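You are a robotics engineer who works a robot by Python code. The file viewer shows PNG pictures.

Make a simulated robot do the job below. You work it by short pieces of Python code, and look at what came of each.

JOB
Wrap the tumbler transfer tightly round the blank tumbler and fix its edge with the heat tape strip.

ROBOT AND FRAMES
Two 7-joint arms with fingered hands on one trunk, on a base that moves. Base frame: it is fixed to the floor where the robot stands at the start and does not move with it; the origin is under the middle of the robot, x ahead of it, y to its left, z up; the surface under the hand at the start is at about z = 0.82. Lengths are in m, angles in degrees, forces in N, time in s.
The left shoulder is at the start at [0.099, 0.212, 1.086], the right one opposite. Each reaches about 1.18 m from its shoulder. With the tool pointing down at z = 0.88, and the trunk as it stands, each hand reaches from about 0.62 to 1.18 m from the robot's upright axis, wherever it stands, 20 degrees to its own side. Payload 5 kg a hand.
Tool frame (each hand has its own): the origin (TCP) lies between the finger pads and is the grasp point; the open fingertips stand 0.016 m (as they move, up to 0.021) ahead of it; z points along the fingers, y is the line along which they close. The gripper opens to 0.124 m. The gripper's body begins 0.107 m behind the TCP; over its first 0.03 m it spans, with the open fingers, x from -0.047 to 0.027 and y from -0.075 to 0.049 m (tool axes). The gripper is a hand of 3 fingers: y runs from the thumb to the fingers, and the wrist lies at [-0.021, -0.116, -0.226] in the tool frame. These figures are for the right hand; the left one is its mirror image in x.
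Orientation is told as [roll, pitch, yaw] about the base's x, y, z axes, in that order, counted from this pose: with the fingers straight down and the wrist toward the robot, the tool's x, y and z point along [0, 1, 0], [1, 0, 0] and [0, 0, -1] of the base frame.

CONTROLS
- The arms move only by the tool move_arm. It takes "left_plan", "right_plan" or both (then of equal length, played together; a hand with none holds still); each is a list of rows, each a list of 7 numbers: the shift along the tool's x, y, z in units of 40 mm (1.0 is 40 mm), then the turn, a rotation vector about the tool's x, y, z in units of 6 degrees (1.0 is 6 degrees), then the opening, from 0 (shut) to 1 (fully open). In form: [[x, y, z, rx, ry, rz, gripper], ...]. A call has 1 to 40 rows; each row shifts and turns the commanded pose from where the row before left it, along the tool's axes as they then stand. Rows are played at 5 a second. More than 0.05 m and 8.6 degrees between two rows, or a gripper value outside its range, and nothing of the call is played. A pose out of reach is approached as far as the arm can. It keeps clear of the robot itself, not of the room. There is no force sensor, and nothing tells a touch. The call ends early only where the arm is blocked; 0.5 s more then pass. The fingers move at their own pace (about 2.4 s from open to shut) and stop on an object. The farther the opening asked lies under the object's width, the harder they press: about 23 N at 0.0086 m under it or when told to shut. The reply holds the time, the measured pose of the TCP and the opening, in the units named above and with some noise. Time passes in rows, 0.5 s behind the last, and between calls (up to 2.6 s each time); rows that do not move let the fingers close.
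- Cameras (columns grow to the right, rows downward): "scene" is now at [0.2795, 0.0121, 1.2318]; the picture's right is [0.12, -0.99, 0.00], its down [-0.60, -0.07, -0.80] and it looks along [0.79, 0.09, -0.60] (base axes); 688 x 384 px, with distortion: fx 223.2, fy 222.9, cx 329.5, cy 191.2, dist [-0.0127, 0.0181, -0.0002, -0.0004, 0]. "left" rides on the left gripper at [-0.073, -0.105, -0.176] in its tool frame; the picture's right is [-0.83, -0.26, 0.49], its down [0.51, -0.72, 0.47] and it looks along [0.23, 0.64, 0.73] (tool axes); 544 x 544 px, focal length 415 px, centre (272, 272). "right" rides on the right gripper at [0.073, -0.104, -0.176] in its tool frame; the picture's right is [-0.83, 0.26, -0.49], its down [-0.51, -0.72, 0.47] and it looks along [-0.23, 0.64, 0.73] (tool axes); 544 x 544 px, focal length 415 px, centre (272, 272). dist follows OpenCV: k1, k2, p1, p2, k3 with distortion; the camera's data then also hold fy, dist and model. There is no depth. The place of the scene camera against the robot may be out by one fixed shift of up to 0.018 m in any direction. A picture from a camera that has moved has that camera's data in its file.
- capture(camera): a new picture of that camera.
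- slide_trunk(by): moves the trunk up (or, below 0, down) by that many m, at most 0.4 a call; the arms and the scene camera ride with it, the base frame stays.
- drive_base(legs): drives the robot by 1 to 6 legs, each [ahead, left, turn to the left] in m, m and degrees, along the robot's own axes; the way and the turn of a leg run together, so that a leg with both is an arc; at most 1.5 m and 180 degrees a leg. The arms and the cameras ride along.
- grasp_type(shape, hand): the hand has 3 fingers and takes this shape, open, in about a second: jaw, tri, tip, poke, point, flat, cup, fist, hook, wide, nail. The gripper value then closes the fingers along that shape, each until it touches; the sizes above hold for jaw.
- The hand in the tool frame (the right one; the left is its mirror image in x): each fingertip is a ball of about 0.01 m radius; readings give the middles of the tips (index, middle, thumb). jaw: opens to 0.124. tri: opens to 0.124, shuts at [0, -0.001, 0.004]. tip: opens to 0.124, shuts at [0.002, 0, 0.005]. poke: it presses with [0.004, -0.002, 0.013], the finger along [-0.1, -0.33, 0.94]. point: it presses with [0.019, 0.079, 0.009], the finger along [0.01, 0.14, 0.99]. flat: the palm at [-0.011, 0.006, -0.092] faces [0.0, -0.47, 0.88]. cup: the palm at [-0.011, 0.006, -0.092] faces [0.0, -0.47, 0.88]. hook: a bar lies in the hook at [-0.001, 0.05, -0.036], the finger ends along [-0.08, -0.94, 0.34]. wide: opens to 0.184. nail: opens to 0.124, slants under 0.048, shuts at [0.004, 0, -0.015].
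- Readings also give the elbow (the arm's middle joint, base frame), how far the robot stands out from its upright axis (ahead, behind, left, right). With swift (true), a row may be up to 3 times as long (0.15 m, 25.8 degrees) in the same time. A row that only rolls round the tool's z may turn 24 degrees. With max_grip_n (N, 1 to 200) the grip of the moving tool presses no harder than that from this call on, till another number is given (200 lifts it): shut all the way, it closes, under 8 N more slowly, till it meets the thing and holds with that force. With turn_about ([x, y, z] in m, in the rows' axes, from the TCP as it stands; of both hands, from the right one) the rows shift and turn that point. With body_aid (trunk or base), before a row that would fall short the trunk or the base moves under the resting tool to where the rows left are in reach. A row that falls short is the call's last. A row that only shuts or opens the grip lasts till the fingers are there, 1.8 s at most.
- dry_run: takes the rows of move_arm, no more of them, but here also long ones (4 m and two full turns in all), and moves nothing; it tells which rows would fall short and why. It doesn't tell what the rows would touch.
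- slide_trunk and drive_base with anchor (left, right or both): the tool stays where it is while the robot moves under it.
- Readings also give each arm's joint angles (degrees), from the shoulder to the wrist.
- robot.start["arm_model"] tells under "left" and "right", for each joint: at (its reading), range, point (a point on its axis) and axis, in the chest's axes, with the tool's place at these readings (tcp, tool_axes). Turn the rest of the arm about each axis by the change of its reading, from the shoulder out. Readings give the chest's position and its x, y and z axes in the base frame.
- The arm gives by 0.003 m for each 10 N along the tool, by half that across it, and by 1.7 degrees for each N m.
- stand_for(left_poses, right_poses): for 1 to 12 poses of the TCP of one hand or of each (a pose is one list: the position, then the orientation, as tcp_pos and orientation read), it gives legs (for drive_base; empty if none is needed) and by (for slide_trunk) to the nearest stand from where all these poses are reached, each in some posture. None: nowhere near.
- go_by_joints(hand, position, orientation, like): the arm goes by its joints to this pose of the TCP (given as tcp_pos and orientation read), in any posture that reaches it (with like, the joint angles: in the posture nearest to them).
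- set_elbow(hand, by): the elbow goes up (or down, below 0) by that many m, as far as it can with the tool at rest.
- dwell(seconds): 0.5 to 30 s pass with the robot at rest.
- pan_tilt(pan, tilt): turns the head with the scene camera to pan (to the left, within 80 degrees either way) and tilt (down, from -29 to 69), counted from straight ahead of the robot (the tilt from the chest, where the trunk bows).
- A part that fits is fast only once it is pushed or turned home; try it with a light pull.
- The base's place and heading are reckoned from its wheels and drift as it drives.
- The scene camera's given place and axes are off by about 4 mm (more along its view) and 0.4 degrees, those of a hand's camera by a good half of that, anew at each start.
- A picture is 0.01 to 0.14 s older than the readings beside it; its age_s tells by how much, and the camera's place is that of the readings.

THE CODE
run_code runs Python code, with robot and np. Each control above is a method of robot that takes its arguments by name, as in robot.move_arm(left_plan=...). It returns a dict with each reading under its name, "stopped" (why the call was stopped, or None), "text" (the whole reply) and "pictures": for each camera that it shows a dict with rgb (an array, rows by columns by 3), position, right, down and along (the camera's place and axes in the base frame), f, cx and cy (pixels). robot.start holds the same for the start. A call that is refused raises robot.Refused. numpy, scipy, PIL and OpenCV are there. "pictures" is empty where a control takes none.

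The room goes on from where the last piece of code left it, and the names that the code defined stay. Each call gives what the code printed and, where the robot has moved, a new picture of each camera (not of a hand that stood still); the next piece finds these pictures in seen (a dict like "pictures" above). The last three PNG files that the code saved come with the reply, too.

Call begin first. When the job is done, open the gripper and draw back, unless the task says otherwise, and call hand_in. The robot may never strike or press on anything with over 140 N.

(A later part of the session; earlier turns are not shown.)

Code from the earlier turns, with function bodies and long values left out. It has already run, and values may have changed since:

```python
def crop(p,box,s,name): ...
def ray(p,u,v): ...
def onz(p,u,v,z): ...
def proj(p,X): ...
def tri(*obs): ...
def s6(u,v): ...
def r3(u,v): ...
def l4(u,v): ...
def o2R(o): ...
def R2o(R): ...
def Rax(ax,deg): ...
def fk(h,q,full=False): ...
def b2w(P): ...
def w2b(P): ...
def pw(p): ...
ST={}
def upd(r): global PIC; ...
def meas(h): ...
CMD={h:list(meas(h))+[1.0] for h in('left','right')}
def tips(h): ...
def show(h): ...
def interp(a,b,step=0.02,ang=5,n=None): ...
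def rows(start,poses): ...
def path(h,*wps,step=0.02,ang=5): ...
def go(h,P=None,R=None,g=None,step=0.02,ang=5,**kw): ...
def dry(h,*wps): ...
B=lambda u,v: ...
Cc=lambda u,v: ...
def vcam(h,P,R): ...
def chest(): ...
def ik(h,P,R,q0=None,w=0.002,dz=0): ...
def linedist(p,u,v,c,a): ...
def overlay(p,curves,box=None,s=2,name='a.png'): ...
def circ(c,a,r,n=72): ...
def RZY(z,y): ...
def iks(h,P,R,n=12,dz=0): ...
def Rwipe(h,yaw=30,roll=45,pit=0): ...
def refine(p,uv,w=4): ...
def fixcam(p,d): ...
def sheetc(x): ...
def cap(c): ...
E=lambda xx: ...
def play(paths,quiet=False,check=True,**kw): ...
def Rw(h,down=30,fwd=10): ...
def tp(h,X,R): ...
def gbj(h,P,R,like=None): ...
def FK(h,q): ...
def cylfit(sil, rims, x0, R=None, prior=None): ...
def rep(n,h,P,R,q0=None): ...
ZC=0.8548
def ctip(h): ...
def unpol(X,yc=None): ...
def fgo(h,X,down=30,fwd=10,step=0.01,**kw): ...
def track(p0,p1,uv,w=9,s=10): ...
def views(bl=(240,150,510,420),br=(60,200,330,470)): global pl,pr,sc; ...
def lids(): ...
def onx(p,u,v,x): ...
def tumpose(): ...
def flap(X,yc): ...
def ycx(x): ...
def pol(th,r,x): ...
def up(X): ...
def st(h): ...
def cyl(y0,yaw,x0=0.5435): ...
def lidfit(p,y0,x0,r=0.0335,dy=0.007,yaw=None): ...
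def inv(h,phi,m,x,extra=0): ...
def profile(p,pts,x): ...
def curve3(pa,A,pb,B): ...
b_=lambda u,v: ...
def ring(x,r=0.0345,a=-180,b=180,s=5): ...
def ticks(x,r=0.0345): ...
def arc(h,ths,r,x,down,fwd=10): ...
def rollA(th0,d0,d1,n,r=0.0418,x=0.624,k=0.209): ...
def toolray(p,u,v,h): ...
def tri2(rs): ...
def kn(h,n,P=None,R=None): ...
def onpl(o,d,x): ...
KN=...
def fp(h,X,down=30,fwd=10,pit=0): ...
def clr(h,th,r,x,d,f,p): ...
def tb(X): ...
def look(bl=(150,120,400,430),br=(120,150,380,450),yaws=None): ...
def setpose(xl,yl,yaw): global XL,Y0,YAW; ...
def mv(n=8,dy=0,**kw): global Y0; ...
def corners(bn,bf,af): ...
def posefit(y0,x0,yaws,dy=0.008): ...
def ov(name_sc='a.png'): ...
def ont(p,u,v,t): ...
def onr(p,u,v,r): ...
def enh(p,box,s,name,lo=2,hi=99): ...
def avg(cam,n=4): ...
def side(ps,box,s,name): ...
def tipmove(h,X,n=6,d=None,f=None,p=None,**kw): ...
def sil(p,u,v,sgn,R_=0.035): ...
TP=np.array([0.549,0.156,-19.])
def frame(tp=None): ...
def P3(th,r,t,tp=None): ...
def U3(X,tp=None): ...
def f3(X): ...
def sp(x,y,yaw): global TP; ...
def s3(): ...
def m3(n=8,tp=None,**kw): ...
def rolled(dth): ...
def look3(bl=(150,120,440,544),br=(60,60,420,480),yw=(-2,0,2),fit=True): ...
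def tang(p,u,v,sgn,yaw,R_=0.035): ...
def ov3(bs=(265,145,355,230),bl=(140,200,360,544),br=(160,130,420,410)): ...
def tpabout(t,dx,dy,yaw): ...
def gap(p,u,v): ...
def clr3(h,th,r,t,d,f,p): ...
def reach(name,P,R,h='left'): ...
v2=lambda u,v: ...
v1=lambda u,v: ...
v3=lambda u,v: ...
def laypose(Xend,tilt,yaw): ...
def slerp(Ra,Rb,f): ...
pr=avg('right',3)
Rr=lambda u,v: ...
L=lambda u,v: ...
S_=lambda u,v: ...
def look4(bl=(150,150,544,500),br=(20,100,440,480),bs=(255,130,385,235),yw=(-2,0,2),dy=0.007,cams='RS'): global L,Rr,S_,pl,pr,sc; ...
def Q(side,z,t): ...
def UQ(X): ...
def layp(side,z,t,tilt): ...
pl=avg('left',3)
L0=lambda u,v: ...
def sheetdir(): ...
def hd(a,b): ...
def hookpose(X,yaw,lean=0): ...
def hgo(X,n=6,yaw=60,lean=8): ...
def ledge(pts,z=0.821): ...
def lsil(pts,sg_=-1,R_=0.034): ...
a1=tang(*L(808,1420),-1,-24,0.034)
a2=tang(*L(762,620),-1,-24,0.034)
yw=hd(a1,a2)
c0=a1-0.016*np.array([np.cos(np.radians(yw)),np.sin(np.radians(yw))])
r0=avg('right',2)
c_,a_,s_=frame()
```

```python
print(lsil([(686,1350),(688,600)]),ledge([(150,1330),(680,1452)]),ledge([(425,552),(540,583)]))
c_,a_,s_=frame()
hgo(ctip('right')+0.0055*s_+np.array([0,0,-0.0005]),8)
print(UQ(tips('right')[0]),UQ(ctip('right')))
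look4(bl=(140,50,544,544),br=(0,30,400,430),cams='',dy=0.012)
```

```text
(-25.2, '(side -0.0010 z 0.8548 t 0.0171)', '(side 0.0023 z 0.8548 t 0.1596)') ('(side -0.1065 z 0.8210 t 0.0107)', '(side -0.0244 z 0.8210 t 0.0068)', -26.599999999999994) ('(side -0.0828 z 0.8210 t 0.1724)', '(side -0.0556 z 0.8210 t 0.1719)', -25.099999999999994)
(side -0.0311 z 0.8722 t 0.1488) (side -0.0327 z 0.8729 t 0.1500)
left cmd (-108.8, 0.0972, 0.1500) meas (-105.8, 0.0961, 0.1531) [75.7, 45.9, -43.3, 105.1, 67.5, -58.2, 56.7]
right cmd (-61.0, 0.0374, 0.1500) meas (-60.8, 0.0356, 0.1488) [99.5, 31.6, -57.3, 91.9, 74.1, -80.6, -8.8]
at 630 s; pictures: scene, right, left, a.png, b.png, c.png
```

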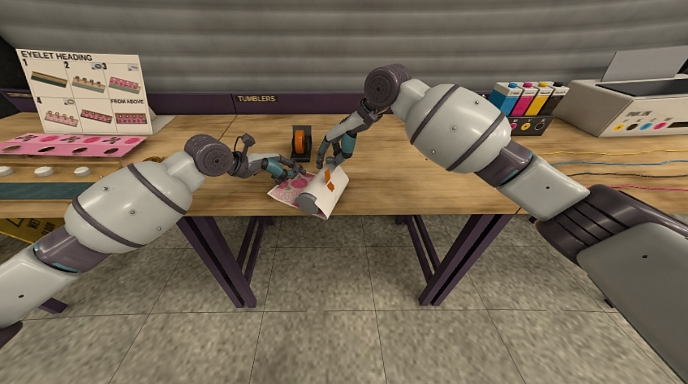

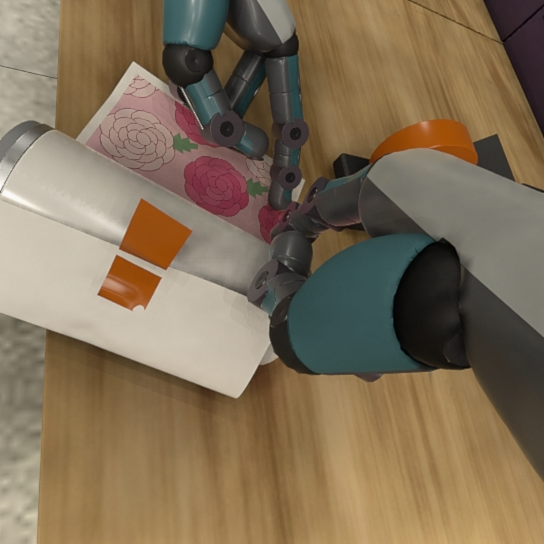

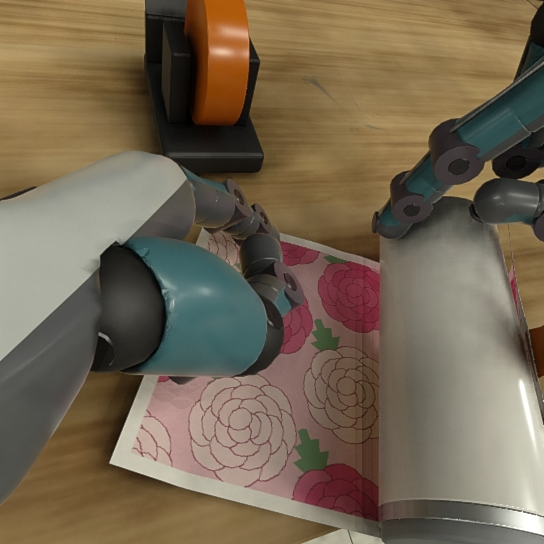

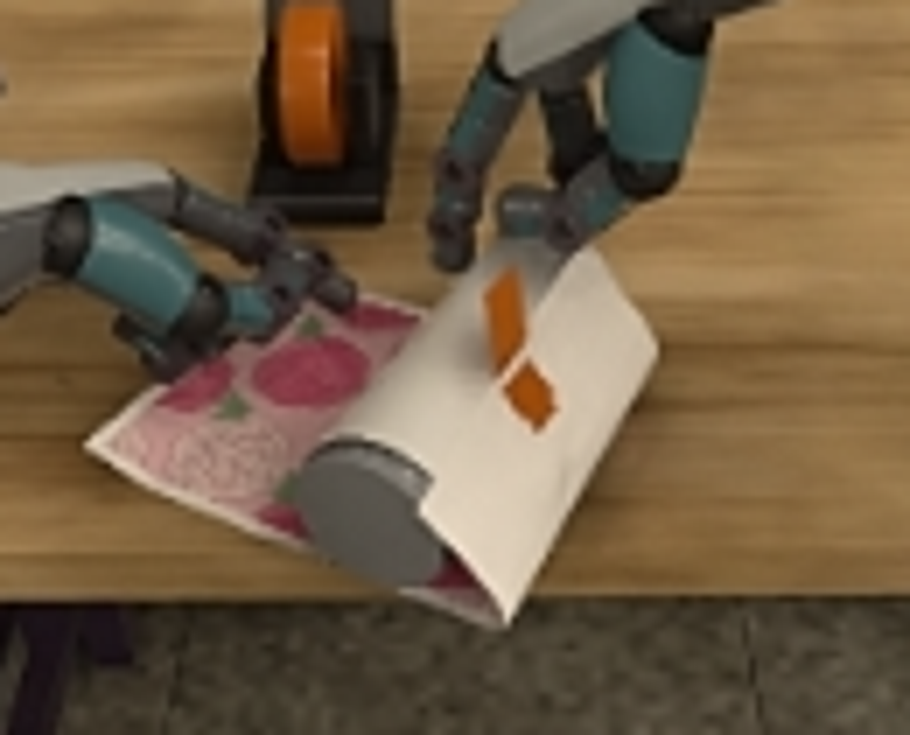

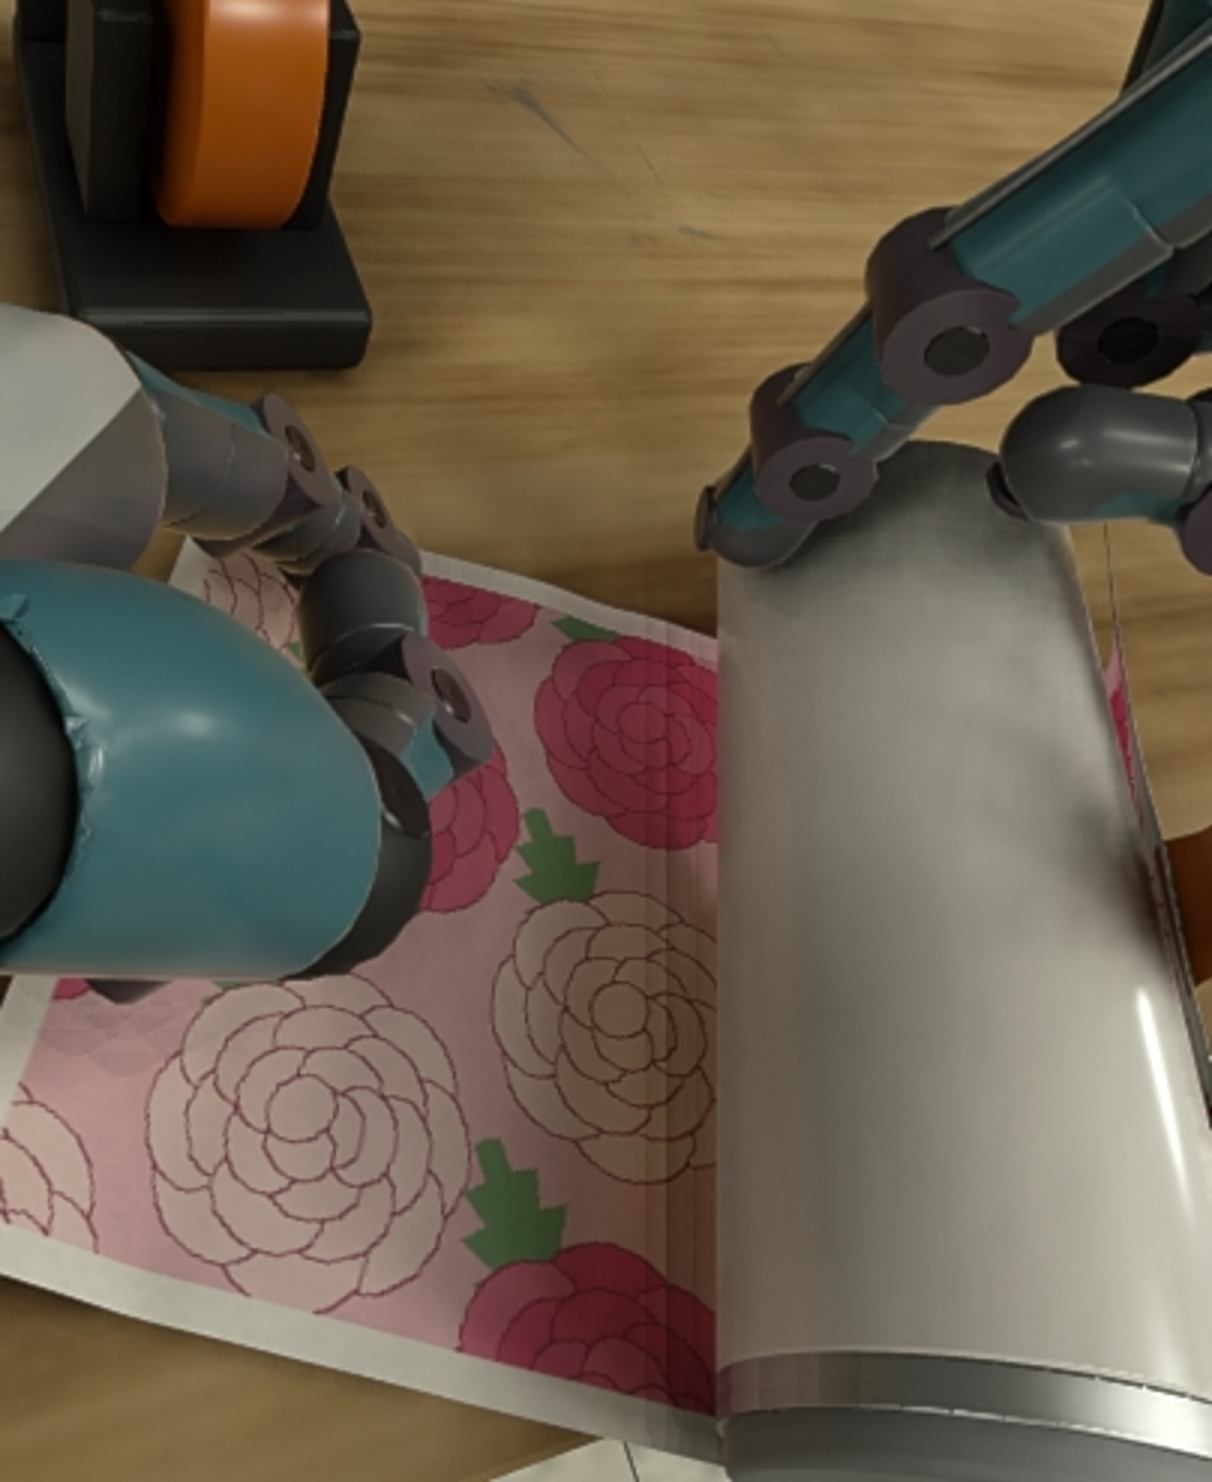

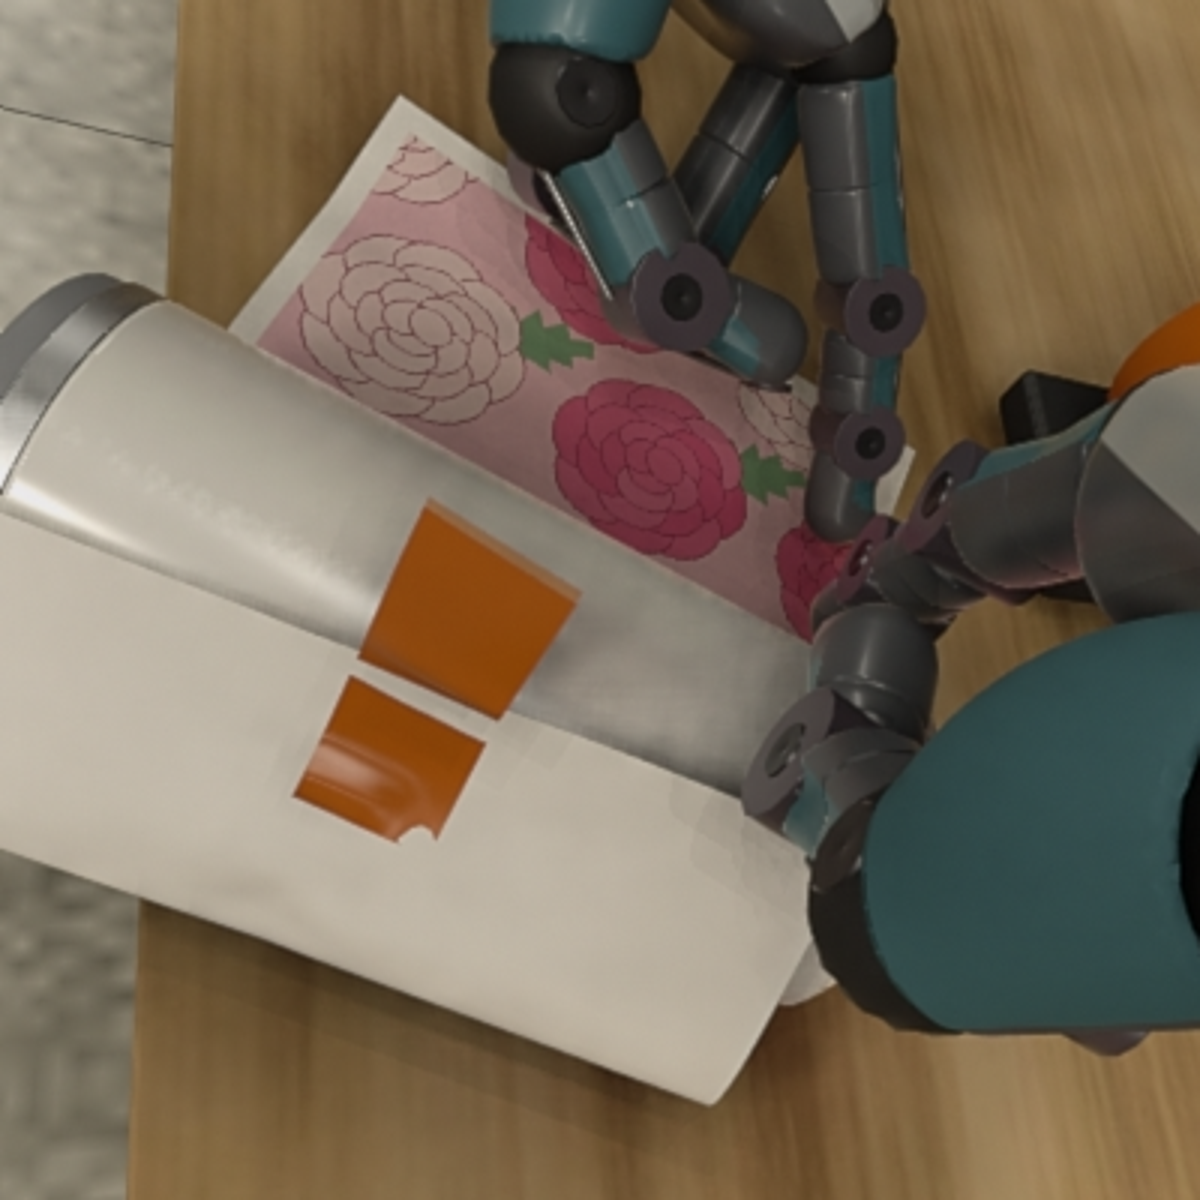

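```python
print(lsil([(716,1350),(718,620)]),ledge([(150,1330),(710,1457)]),ledge([(425,552),(540,583)]),ledge([(425,552),(715,640)]))
# right camera
def rsil(pts,sg_=-1,R_=0.034):
    a1=tang(*Rr(*pts[0]),sg_,TP[2],R_);a2=tang(*Rr(*pts[1]),sg_,TP[2],R_);return hd(a1,a2),UQ(np.r_[a1,ZC]),UQ(np.r_[a2,ZC])
print('R sil',rsil([(175,303),(800,636)]))
n1,n2=[onz(*Rr(u,v),0.821) for u,v in [(315,225),(232,322)]];print('R near edge',UQ(n1),UQ(n2),hd(n1,n2)+90)
A1=tri(Rr(401,95),S_(84,446))[0];A2=onz(*Rr(915,452),0.822);print(UQ(A1),UQ(A2),hd(A1,A2))
for nm,obs in [('crease far',[Rr(713,1105),S_(660,350)]),('tab near',[Rr(428,502),S_(484,297)]),('tab far',[Rr(580,595),S_(516,266)]),('root near',[Rr(357,657),S_(496,378)]),('root far',[Rr(499,721),S_(526,343)])]:
    X,e=tri(*obs);print(nm,UQ(X),f3(X),e)
print(UQ(ont(*S_(507,628),-0.006)),UQ(ont(*S_(418,510),-0.008)))
```

```text
(-25.9, '(side 0.0036 z 0.8548 t 0.0179)', '(side 0.0086 z 0.8548 t 0.1575)') ('(side -0.1067 z 0.8210 t 0.0104)', '(side -0.0195 z 0.8210 t 0.0069)', -26.200000000000003) ('(side -0.0835 z 0.8210 t 0.1728)', '(side -0.0561 z 0.8210 t 0.1723)', -24.900000000000006) ('(side -0.0835 z 0.8210 t 0.1728)', '(side -0.0135 z 0.8210 t 0.1686)', -27.299999999999997)
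R sil (-25.9, '(side 0.0033 z 0.8548 t 0.0135)', '(side 0.0076 z 0.8548 t 0.1397)')
R near edge (side -0.1019 z 0.8210 t 0.0111) (side -0.0653 z 0.8210 t 0.0081) -28.5
(side -0.1412 z 0.8330 t 0.0139) (side -0.1328 z 0.8220 t 0.1741) -26.9
crease far (side 0.0653 z 0.8430 t 0.1593) (100.2, 0.0663, 0.1593) [0.0001, 0.0001]
tab near (side 0.0218 z 0.9235 t 0.0679) (17.6, 0.0721, 0.0679) [0.0002, 0.0002]
tab far (side 0.0247 z 0.9231 t 0.0914) (19.9, 0.0727, 0.0914) [0.0003, 0.0003]
root near (side 0.0278 z 0.8854 t 0.0669) (42.3, 0.0413, 0.0669) [0.0009, 0.0009]
root far (side 0.0296 z 0.8865 t 0.0908) (43.1, 0.0434, 0.0908) [0.0001, 0.0001]
(side 0.0634 z 0.8309 t -0.0060) (side 0.0295 z 0.8823 t -0.0080)
at 630 s; pictures: none, as the robot has not moved
```

```python
a1=tang(*L(716,1350),-1,-26,0.034);sp(*(a1-0.0175*np.array([np.cos(np.radians(-25.9)),np.sin(np.radians(-25.9))])),-25.9);print(TP)
tipmove('left',Q(-0.100,0.868,0.14),n=4)
tipmove('left',Q(-0.095,0.872,-0.035),n=9)
tipmove('left',Q(-0.002,0.856,-0.030),n=6)
print(ST['left_joint angles'])
hgo(Q(-0.046,0.880,0.150),4)
hgo(Q(-0.050,0.965,0.150),5)
look4(bl=(140,50,544,544),br=(0,30,400,430),cams='S',dy=0.015)
```

```text
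[  0.5665   0.143  -25.9   ]
[63.7, 60.4, -39.8, 135.8, 58.8, -58.7, 78.0]
left cmd (-59.0, 0.0023, -0.0300) meas (-83.2, 0.0044, -0.0283) [63.7, 60.4, -39.8, 135.7, 58.9, -58.7, 77.9]
right cmd (-24.4, 0.1210, 0.1500) meas (-23.9, 0.1191, 0.1505) [106.2, 29.8, -55.4, 90.3, 77.7, -86.4, -7.1]
S was [  0.5665   0.143  -25.9   ] now (0.078, 0.5615, 0.1408, -23.9)
at 641 s; pictures: scene, right, left, a.png, b.png, c.png
```

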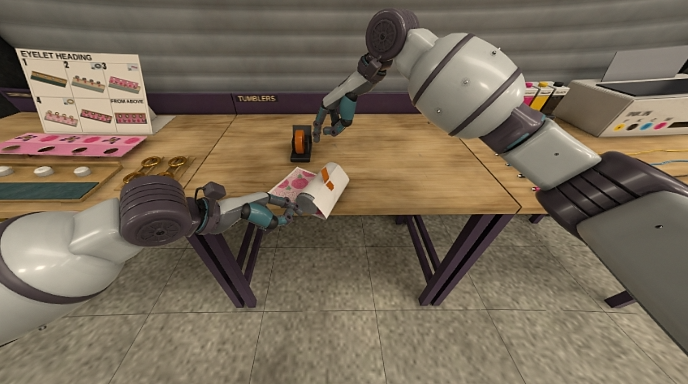

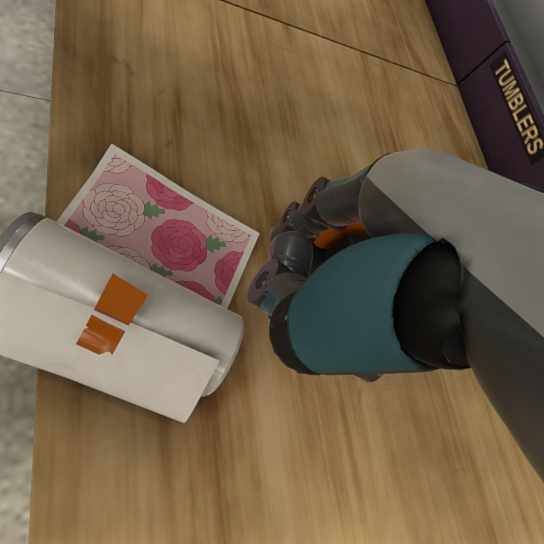

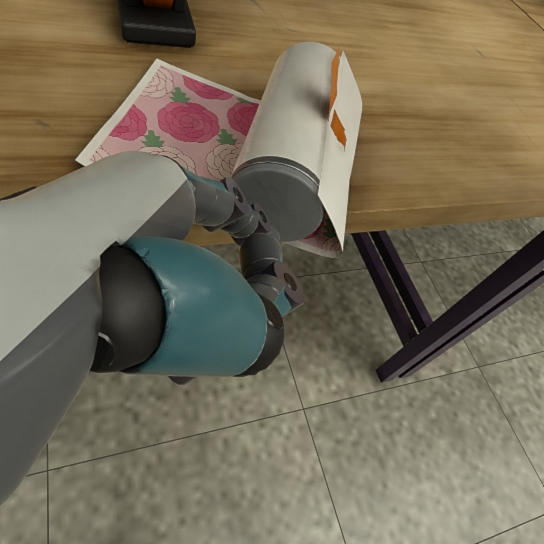

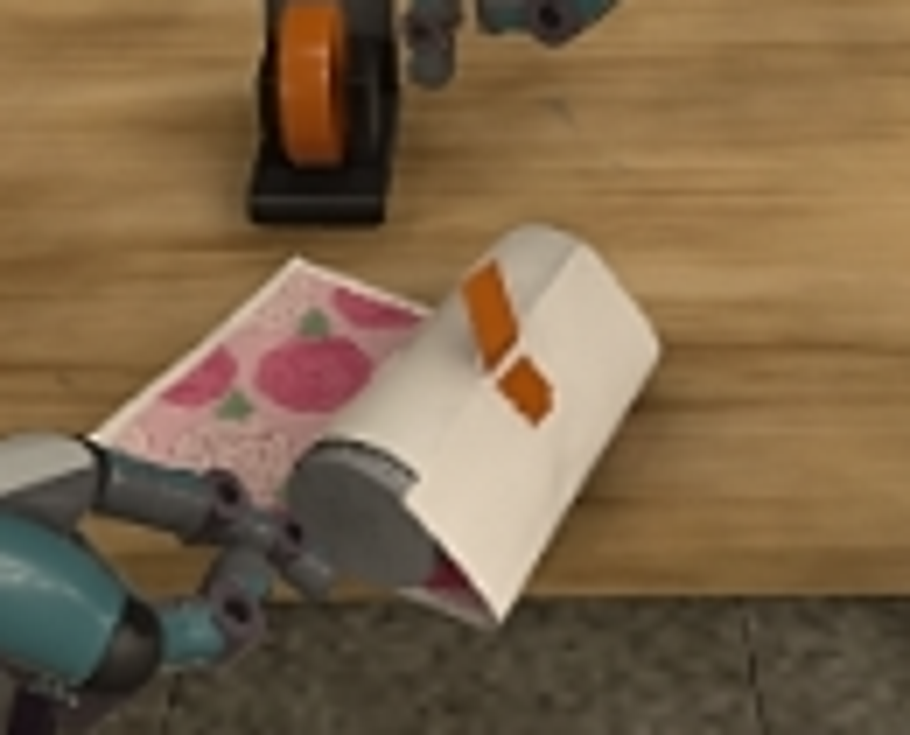

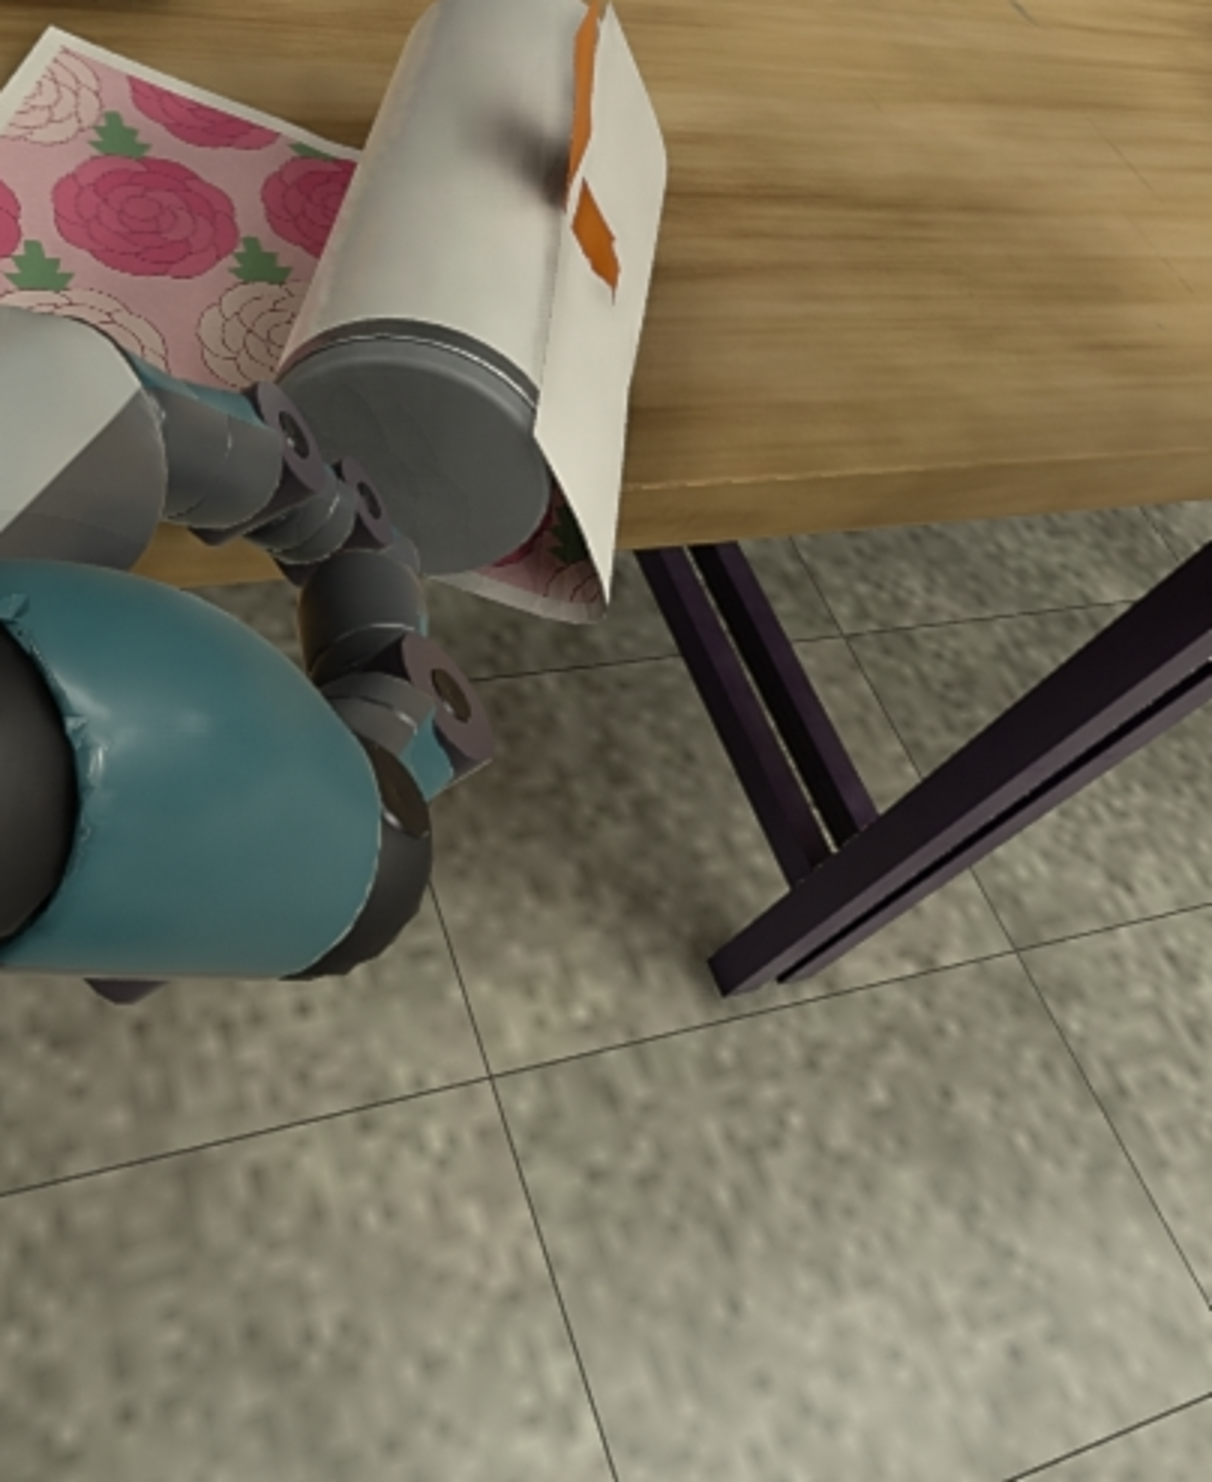

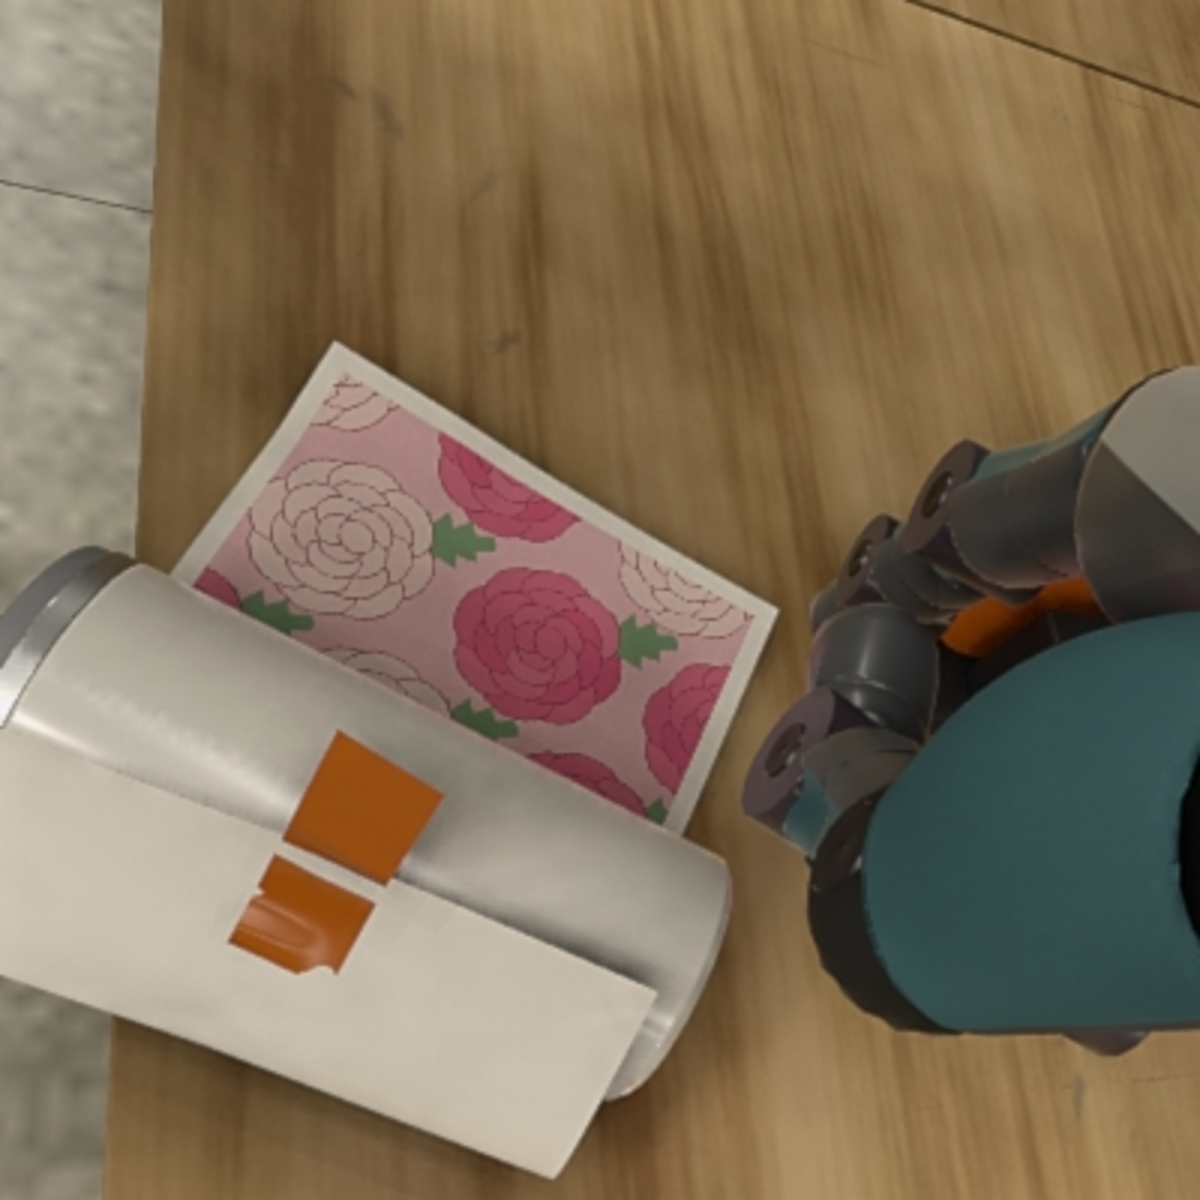

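```python
def rep():
    pass
print(rsil([(150,567),(700,846)]),UQ(onz(*Rr(780,610),0.822)),UQ(tri(Rr(335,341),(pl,75,160))[0]))
tipmove('left',Q(0.008,0.855,-0.013),n=3)
tipmove('left',Q(0.008,0.855,0.003),n=8)
print(UQ(tips('left')[0]))
look4(bl=(40,0,400,300),br=(0,30,400,450),cams='LS',dy=0.015)
```

```text
(-27.9, '(side -0.0029 z 0.8548 t 0.0127)', '(side 0.0022 z 0.8548 t 0.1611)') (side -0.1428 z 0.8220 t 0.1725) (side -0.1431 z 0.8367 t 0.0112)
(side 0.0052 z 0.8531 t 0.0054)
left cmd (88.6, 0.0080, 0.0030) meas (108.0, 0.0055, 0.0054) [66.6, 55.0, -41.5, 132.4, 57.5, -61.7, 77.7]
right cmd (-24.4, 0.1210, 0.1500) meas (-23.0, 0.1181, 0.1514) [106.2, 29.8, -55.4, 90.3, 77.7, -86.4, -7.1]
L was [  0.5665   0.143  -25.9   ] now (0.114, 0.57, 0.1288, -27.9)
S was [  0.5665   0.143  -25.9   ] now (0.073, 0.5615, 0.1432, -23.9)
at 645 s; pictures: scene, left, a.png, b.png, c.png
```

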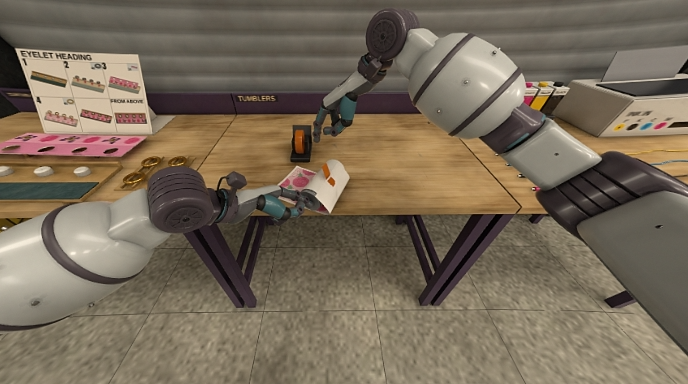

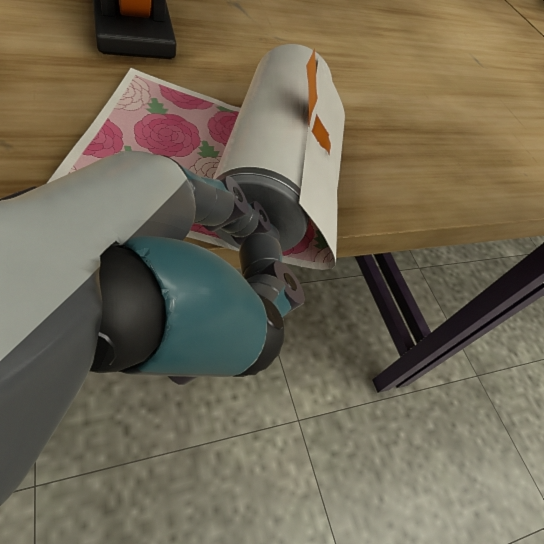

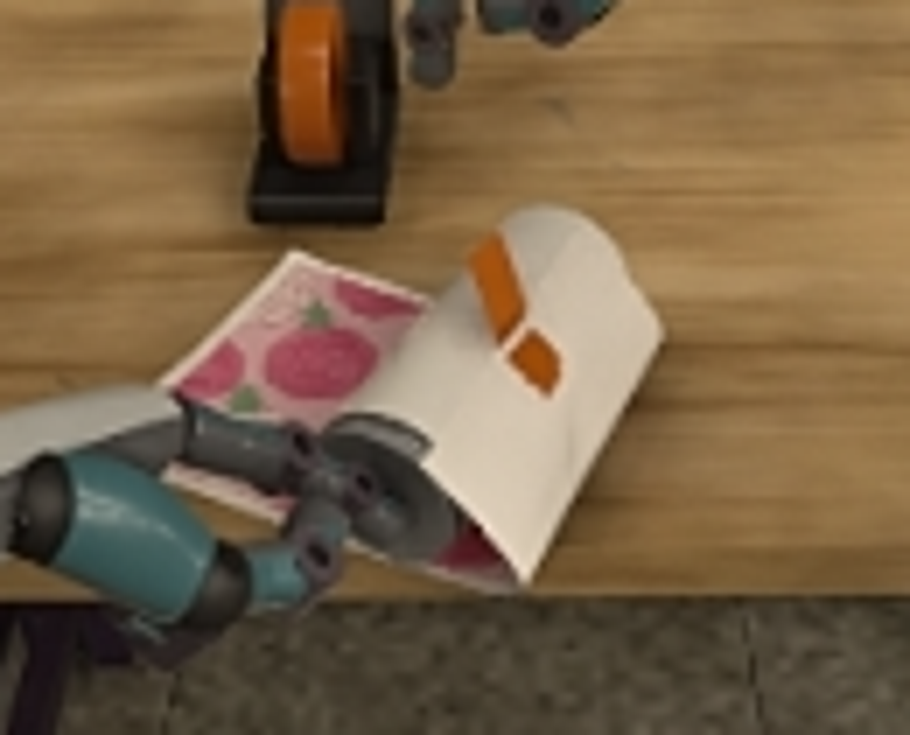

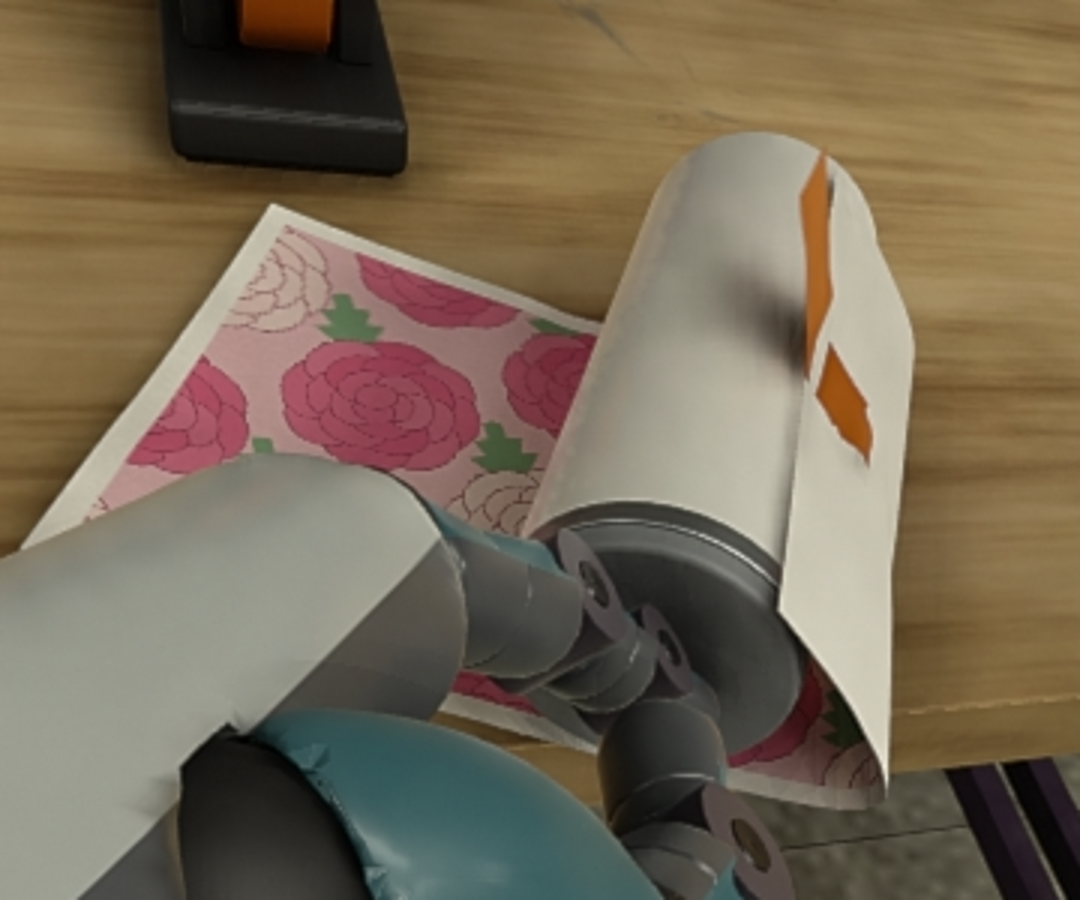

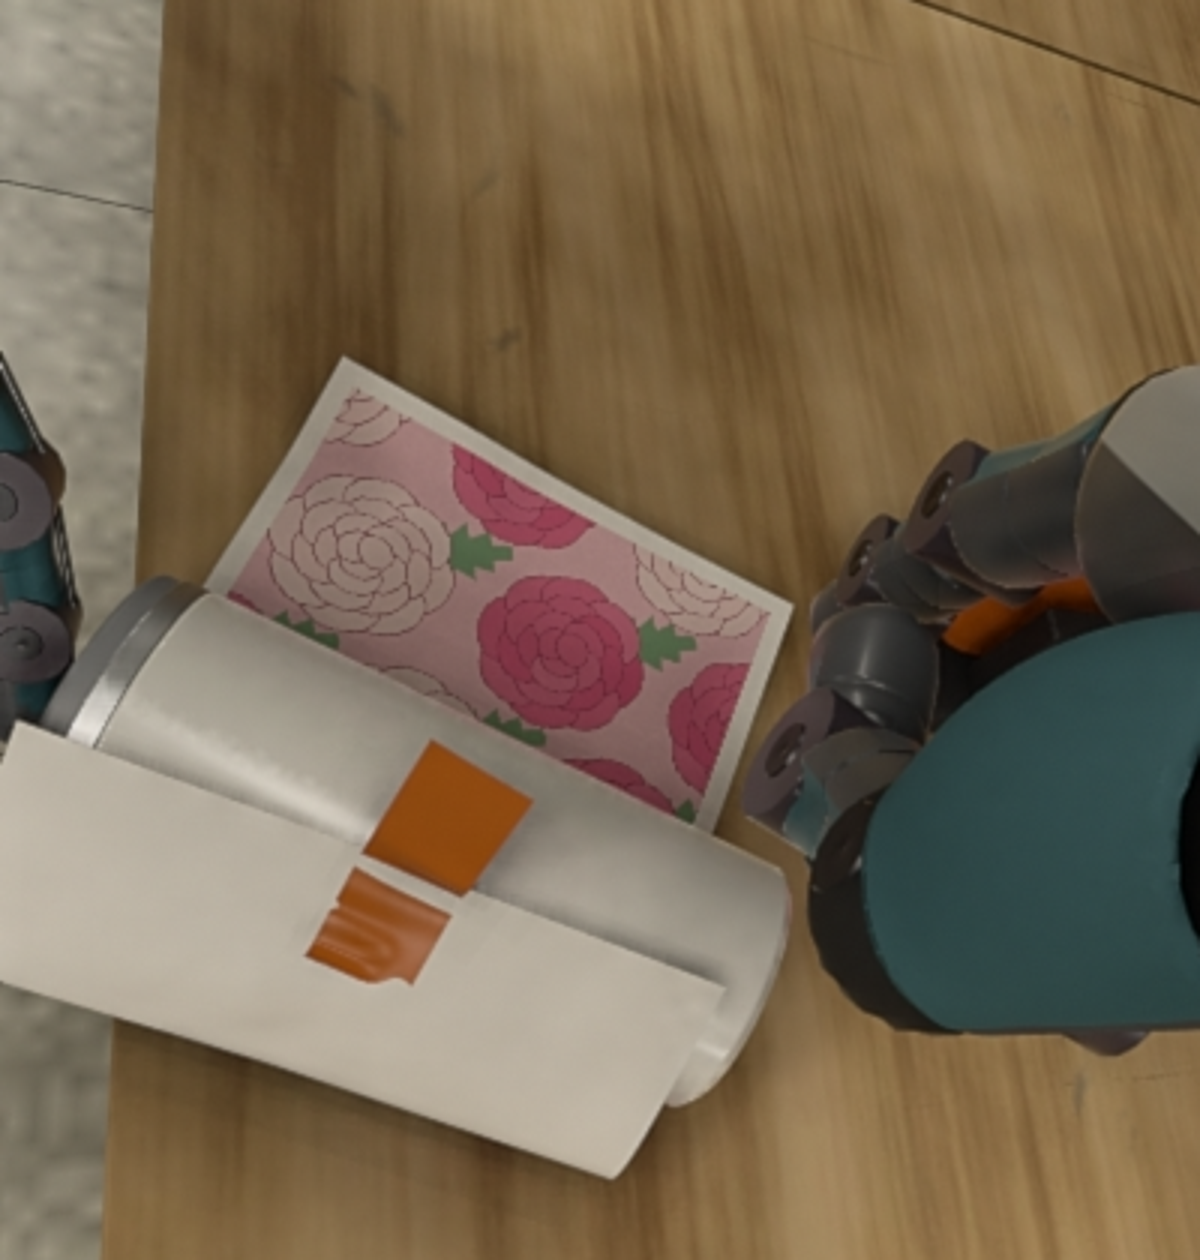

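```python
print(rsil([(225,600),(760,857)]),'ring',f3(onr(*Rr(150,660),0.034)))
a1=tang(*Rr(225,600),-1,-25,0.034);a2=tang(*Rr(760,857),-1,-25,0.034);yw=hd(a1,a2)
sp(*(a1-0.016*np.array([np.cos(np.radians(yw)),np.sin(np.radians(yw))])),yw);print(TP,'ring',f3(onr(*Rr(150,660),0.034)),'end',f3(onr(*Rr(790,930),0.032)))
A1=onz(*Rr(344,356),0.835);A2=onz(*Rr(794,606),0.823);print(UQ(A1),UQ(A2),hd(A1,A2))
for u,v in [(290,462),(205,588),(755,715),(712,832)]: print(UQ(onz(*Rr(u,v),0.821)))
for nm,obs in [('crease far',[Rr(617,1179),S_(666,333),L(914,345)]),('B near',[Rr(16,719),L(779,610)]),('B far',[Rr(724,989),L(833,165)]),('A far',[Rr(794,606),L(272,204)]),('tab near',[Rr(431,740),L(801,203)]),('tab far',[Rr(533,799),L(825,147)])]:
    X,e=tri(*obs);print(nm,UQ(X),f3(X),e)
print(UQ(tri(L(886,795),S_(526,585))[0]))
```

```text
(-26.3, '(side -0.0029 z 0.8548 t 0.0306)', '(side -0.0018 z 0.8548 t 0.1780)') ring (-7.5, 0.0340, 0.0281)
[  0.5815   0.1392 -26.3   ] ring (-2.3, 0.0340, 0.0130) end (-15.1, 0.0320, 0.1710)
(side -0.1362 z 0.8350 t -0.0006) (side -0.1438 z 0.8230 t 0.1605) -23.6
(side -0.1029 z 0.8210 t 0.0007)
(side -0.0539 z 0.8210 t 0.0006)
(side -0.0987 z 0.8210 t 0.1610)
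(side -0.0538 z 0.8210 t 0.1605)
crease far (side 0.0538 z 0.8448 t 0.1622) (100.6, 0.0547, 0.1622) [0.0015, 0.0039, 0.0052]
B near (side 0.0206 z 0.8872 t -0.0017) (32.5, 0.0384, -0.0017) [0.0008, 0.0008]
B far (side 0.0126 z 0.8928 t 0.1577) (18.4, 0.0401, 0.1577) [0.0024, 0.0024]
A far (side -0.1416 z 0.8296 t 0.1592) (-100.1, 0.1438, 0.1592) [0.0021, 0.0021]
tab near (side 0.0033 z 0.9260 t 0.0716) (2.7, 0.0713, 0.0716) [0.0006, 0.0006]
tab far (side 0.0056 z 0.9269 t 0.0947) (4.4, 0.0723, 0.0947) [0.0009, 0.0009]
(side 0.0611 z 0.8329 t 0.0048)
at 645 s; pictures: none, as the robot has not moved
```

```python
tipmove('left',Q(0.004,0.857,-0.028),n=3)
tipmove('left',Q(-0.012,0.915,-0.025),n=5,d=45,f=-8,p=8)
hgo(Q(-0.050,1.00,0.12),3)
r=upd(robot.grasp_type(shape='tip',hand='right'));print(r['stopped'],ST['right_fingertips'],ST['right_finger_gap'])
PP=np.array([0.002,0,0.003]);TH=np.array([-0.001,-0.0095,0.0014]);IX=np.array([0.0047,0.0091,0.0039])
def Rp(lean=0,psi=None):
    # lean>0: fingers point down-right; turn is about the tumbler's axis
    c_,a_,s_=frame();psi=(TP[2]+75) if psi is None else psi
    return Rax(a_,-lean)@Rax([0,0,1],psi)@o2R([0,0,0])
def ppose(X,lean=0,g=None,ref=None):
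    R=Rp(lean);return [np.array(X)-R@(PP if ref is None else ref),R,CMD['right'][2] if g is None else g]
c_,a_,s_=frame()
print('z dir for lean 20',(np.stack([s_,[0,0,1],a_])@Rp(20)[:,2]).round(2))
for X,l in [(Q(0.004,0.96,0.083),0),(Q(0.0134,0.9035,0.083),0),(Q(0.06,0.915,0.083),0),(Q(0.01,0.90,0.083),-25),(Q(0.03,0.89,0.083),-50),(Q(0.0,0.90,0.083),15)]:
    w=ppose(X,l);print(l,ik('right',w[0],w[1])[:3])
w=ppose(Q(0.002,0.965,0.083),0,0.22)
play({'right':path('right',w,step=0.015,ang=4)+[w]*5},quiet=True)
print(ST['right_fingertips'],ST['right_finger_gap'],[UQ(x) for x in tips('right')])
look4(bl=(100,0,460,360),br=(50,100,400,450),cams='L',dy=0.008)
```

```text
None [[0.0008, 0.0701, 0.0027], [-0.0133, -0.0048, -0.0576], [0.0022, -0.065, 0.0037]] 0.1191
z dir for lean 20 [ 0.34 -0.94 -0.  ]
0 (array([101.,  31., -55., 104.,  67., -80.,  13.]), np.float64(0.0), np.float64(0.0))
0 (array([ 96.,  33., -56., 105.,  64., -77.,  12.]), np.float64(0.0), np.float64(0.0))
0 (array([ 95.,  38., -54., 110.,  67., -77.,  11.]), np.float64(0.0), np.float64(0.0))
-25 (array([ 79.,  37., -43., 112.,  62., -54.,   7.]), np.float64(0.0), np.float64(0.0))
-50 (array([ 58.,  35., -28., 112.,  79., -32., -19.]), np.float64(0.0), np.float64(0.0))
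15 (array([104.,  26., -63.,  97.,  65., -89.,  12.]), np.float64(0.0), np.float64(0.0))
[[0.0022, 0.0206, 0.0054], [-0.0132, -0.0037, -0.0565], [-0.0005, -0.0251, 0.0032]] 0.0286 ['(side -0.0152 z 0.9624 t 0.0877)', '(side 0.0120 z 1.0244 t 0.0964)', '(side 0.0296 z 0.9648 t 0.0784)']
left cmd (-11.3, 0.0614, -0.0250) meas (-13.5, 0.0608, -0.0241) [70.5, 59.7, -37.2, 131.4, 73.0, -61.2, 73.2]
right cmd (-34.2, 0.1373, 0.0864) meas (-8.0, 0.1087, 0.0877) [102.0, 31.2, -55.3, 104.0, 67.6, -80.4, 13.6]
L was [  0.5815   0.1392 -26.3   ] now (0.143, 0.587, 0.1364, -28.3)
at 652 s; pictures: scene, right, left, a.png, b.png, c.png
```

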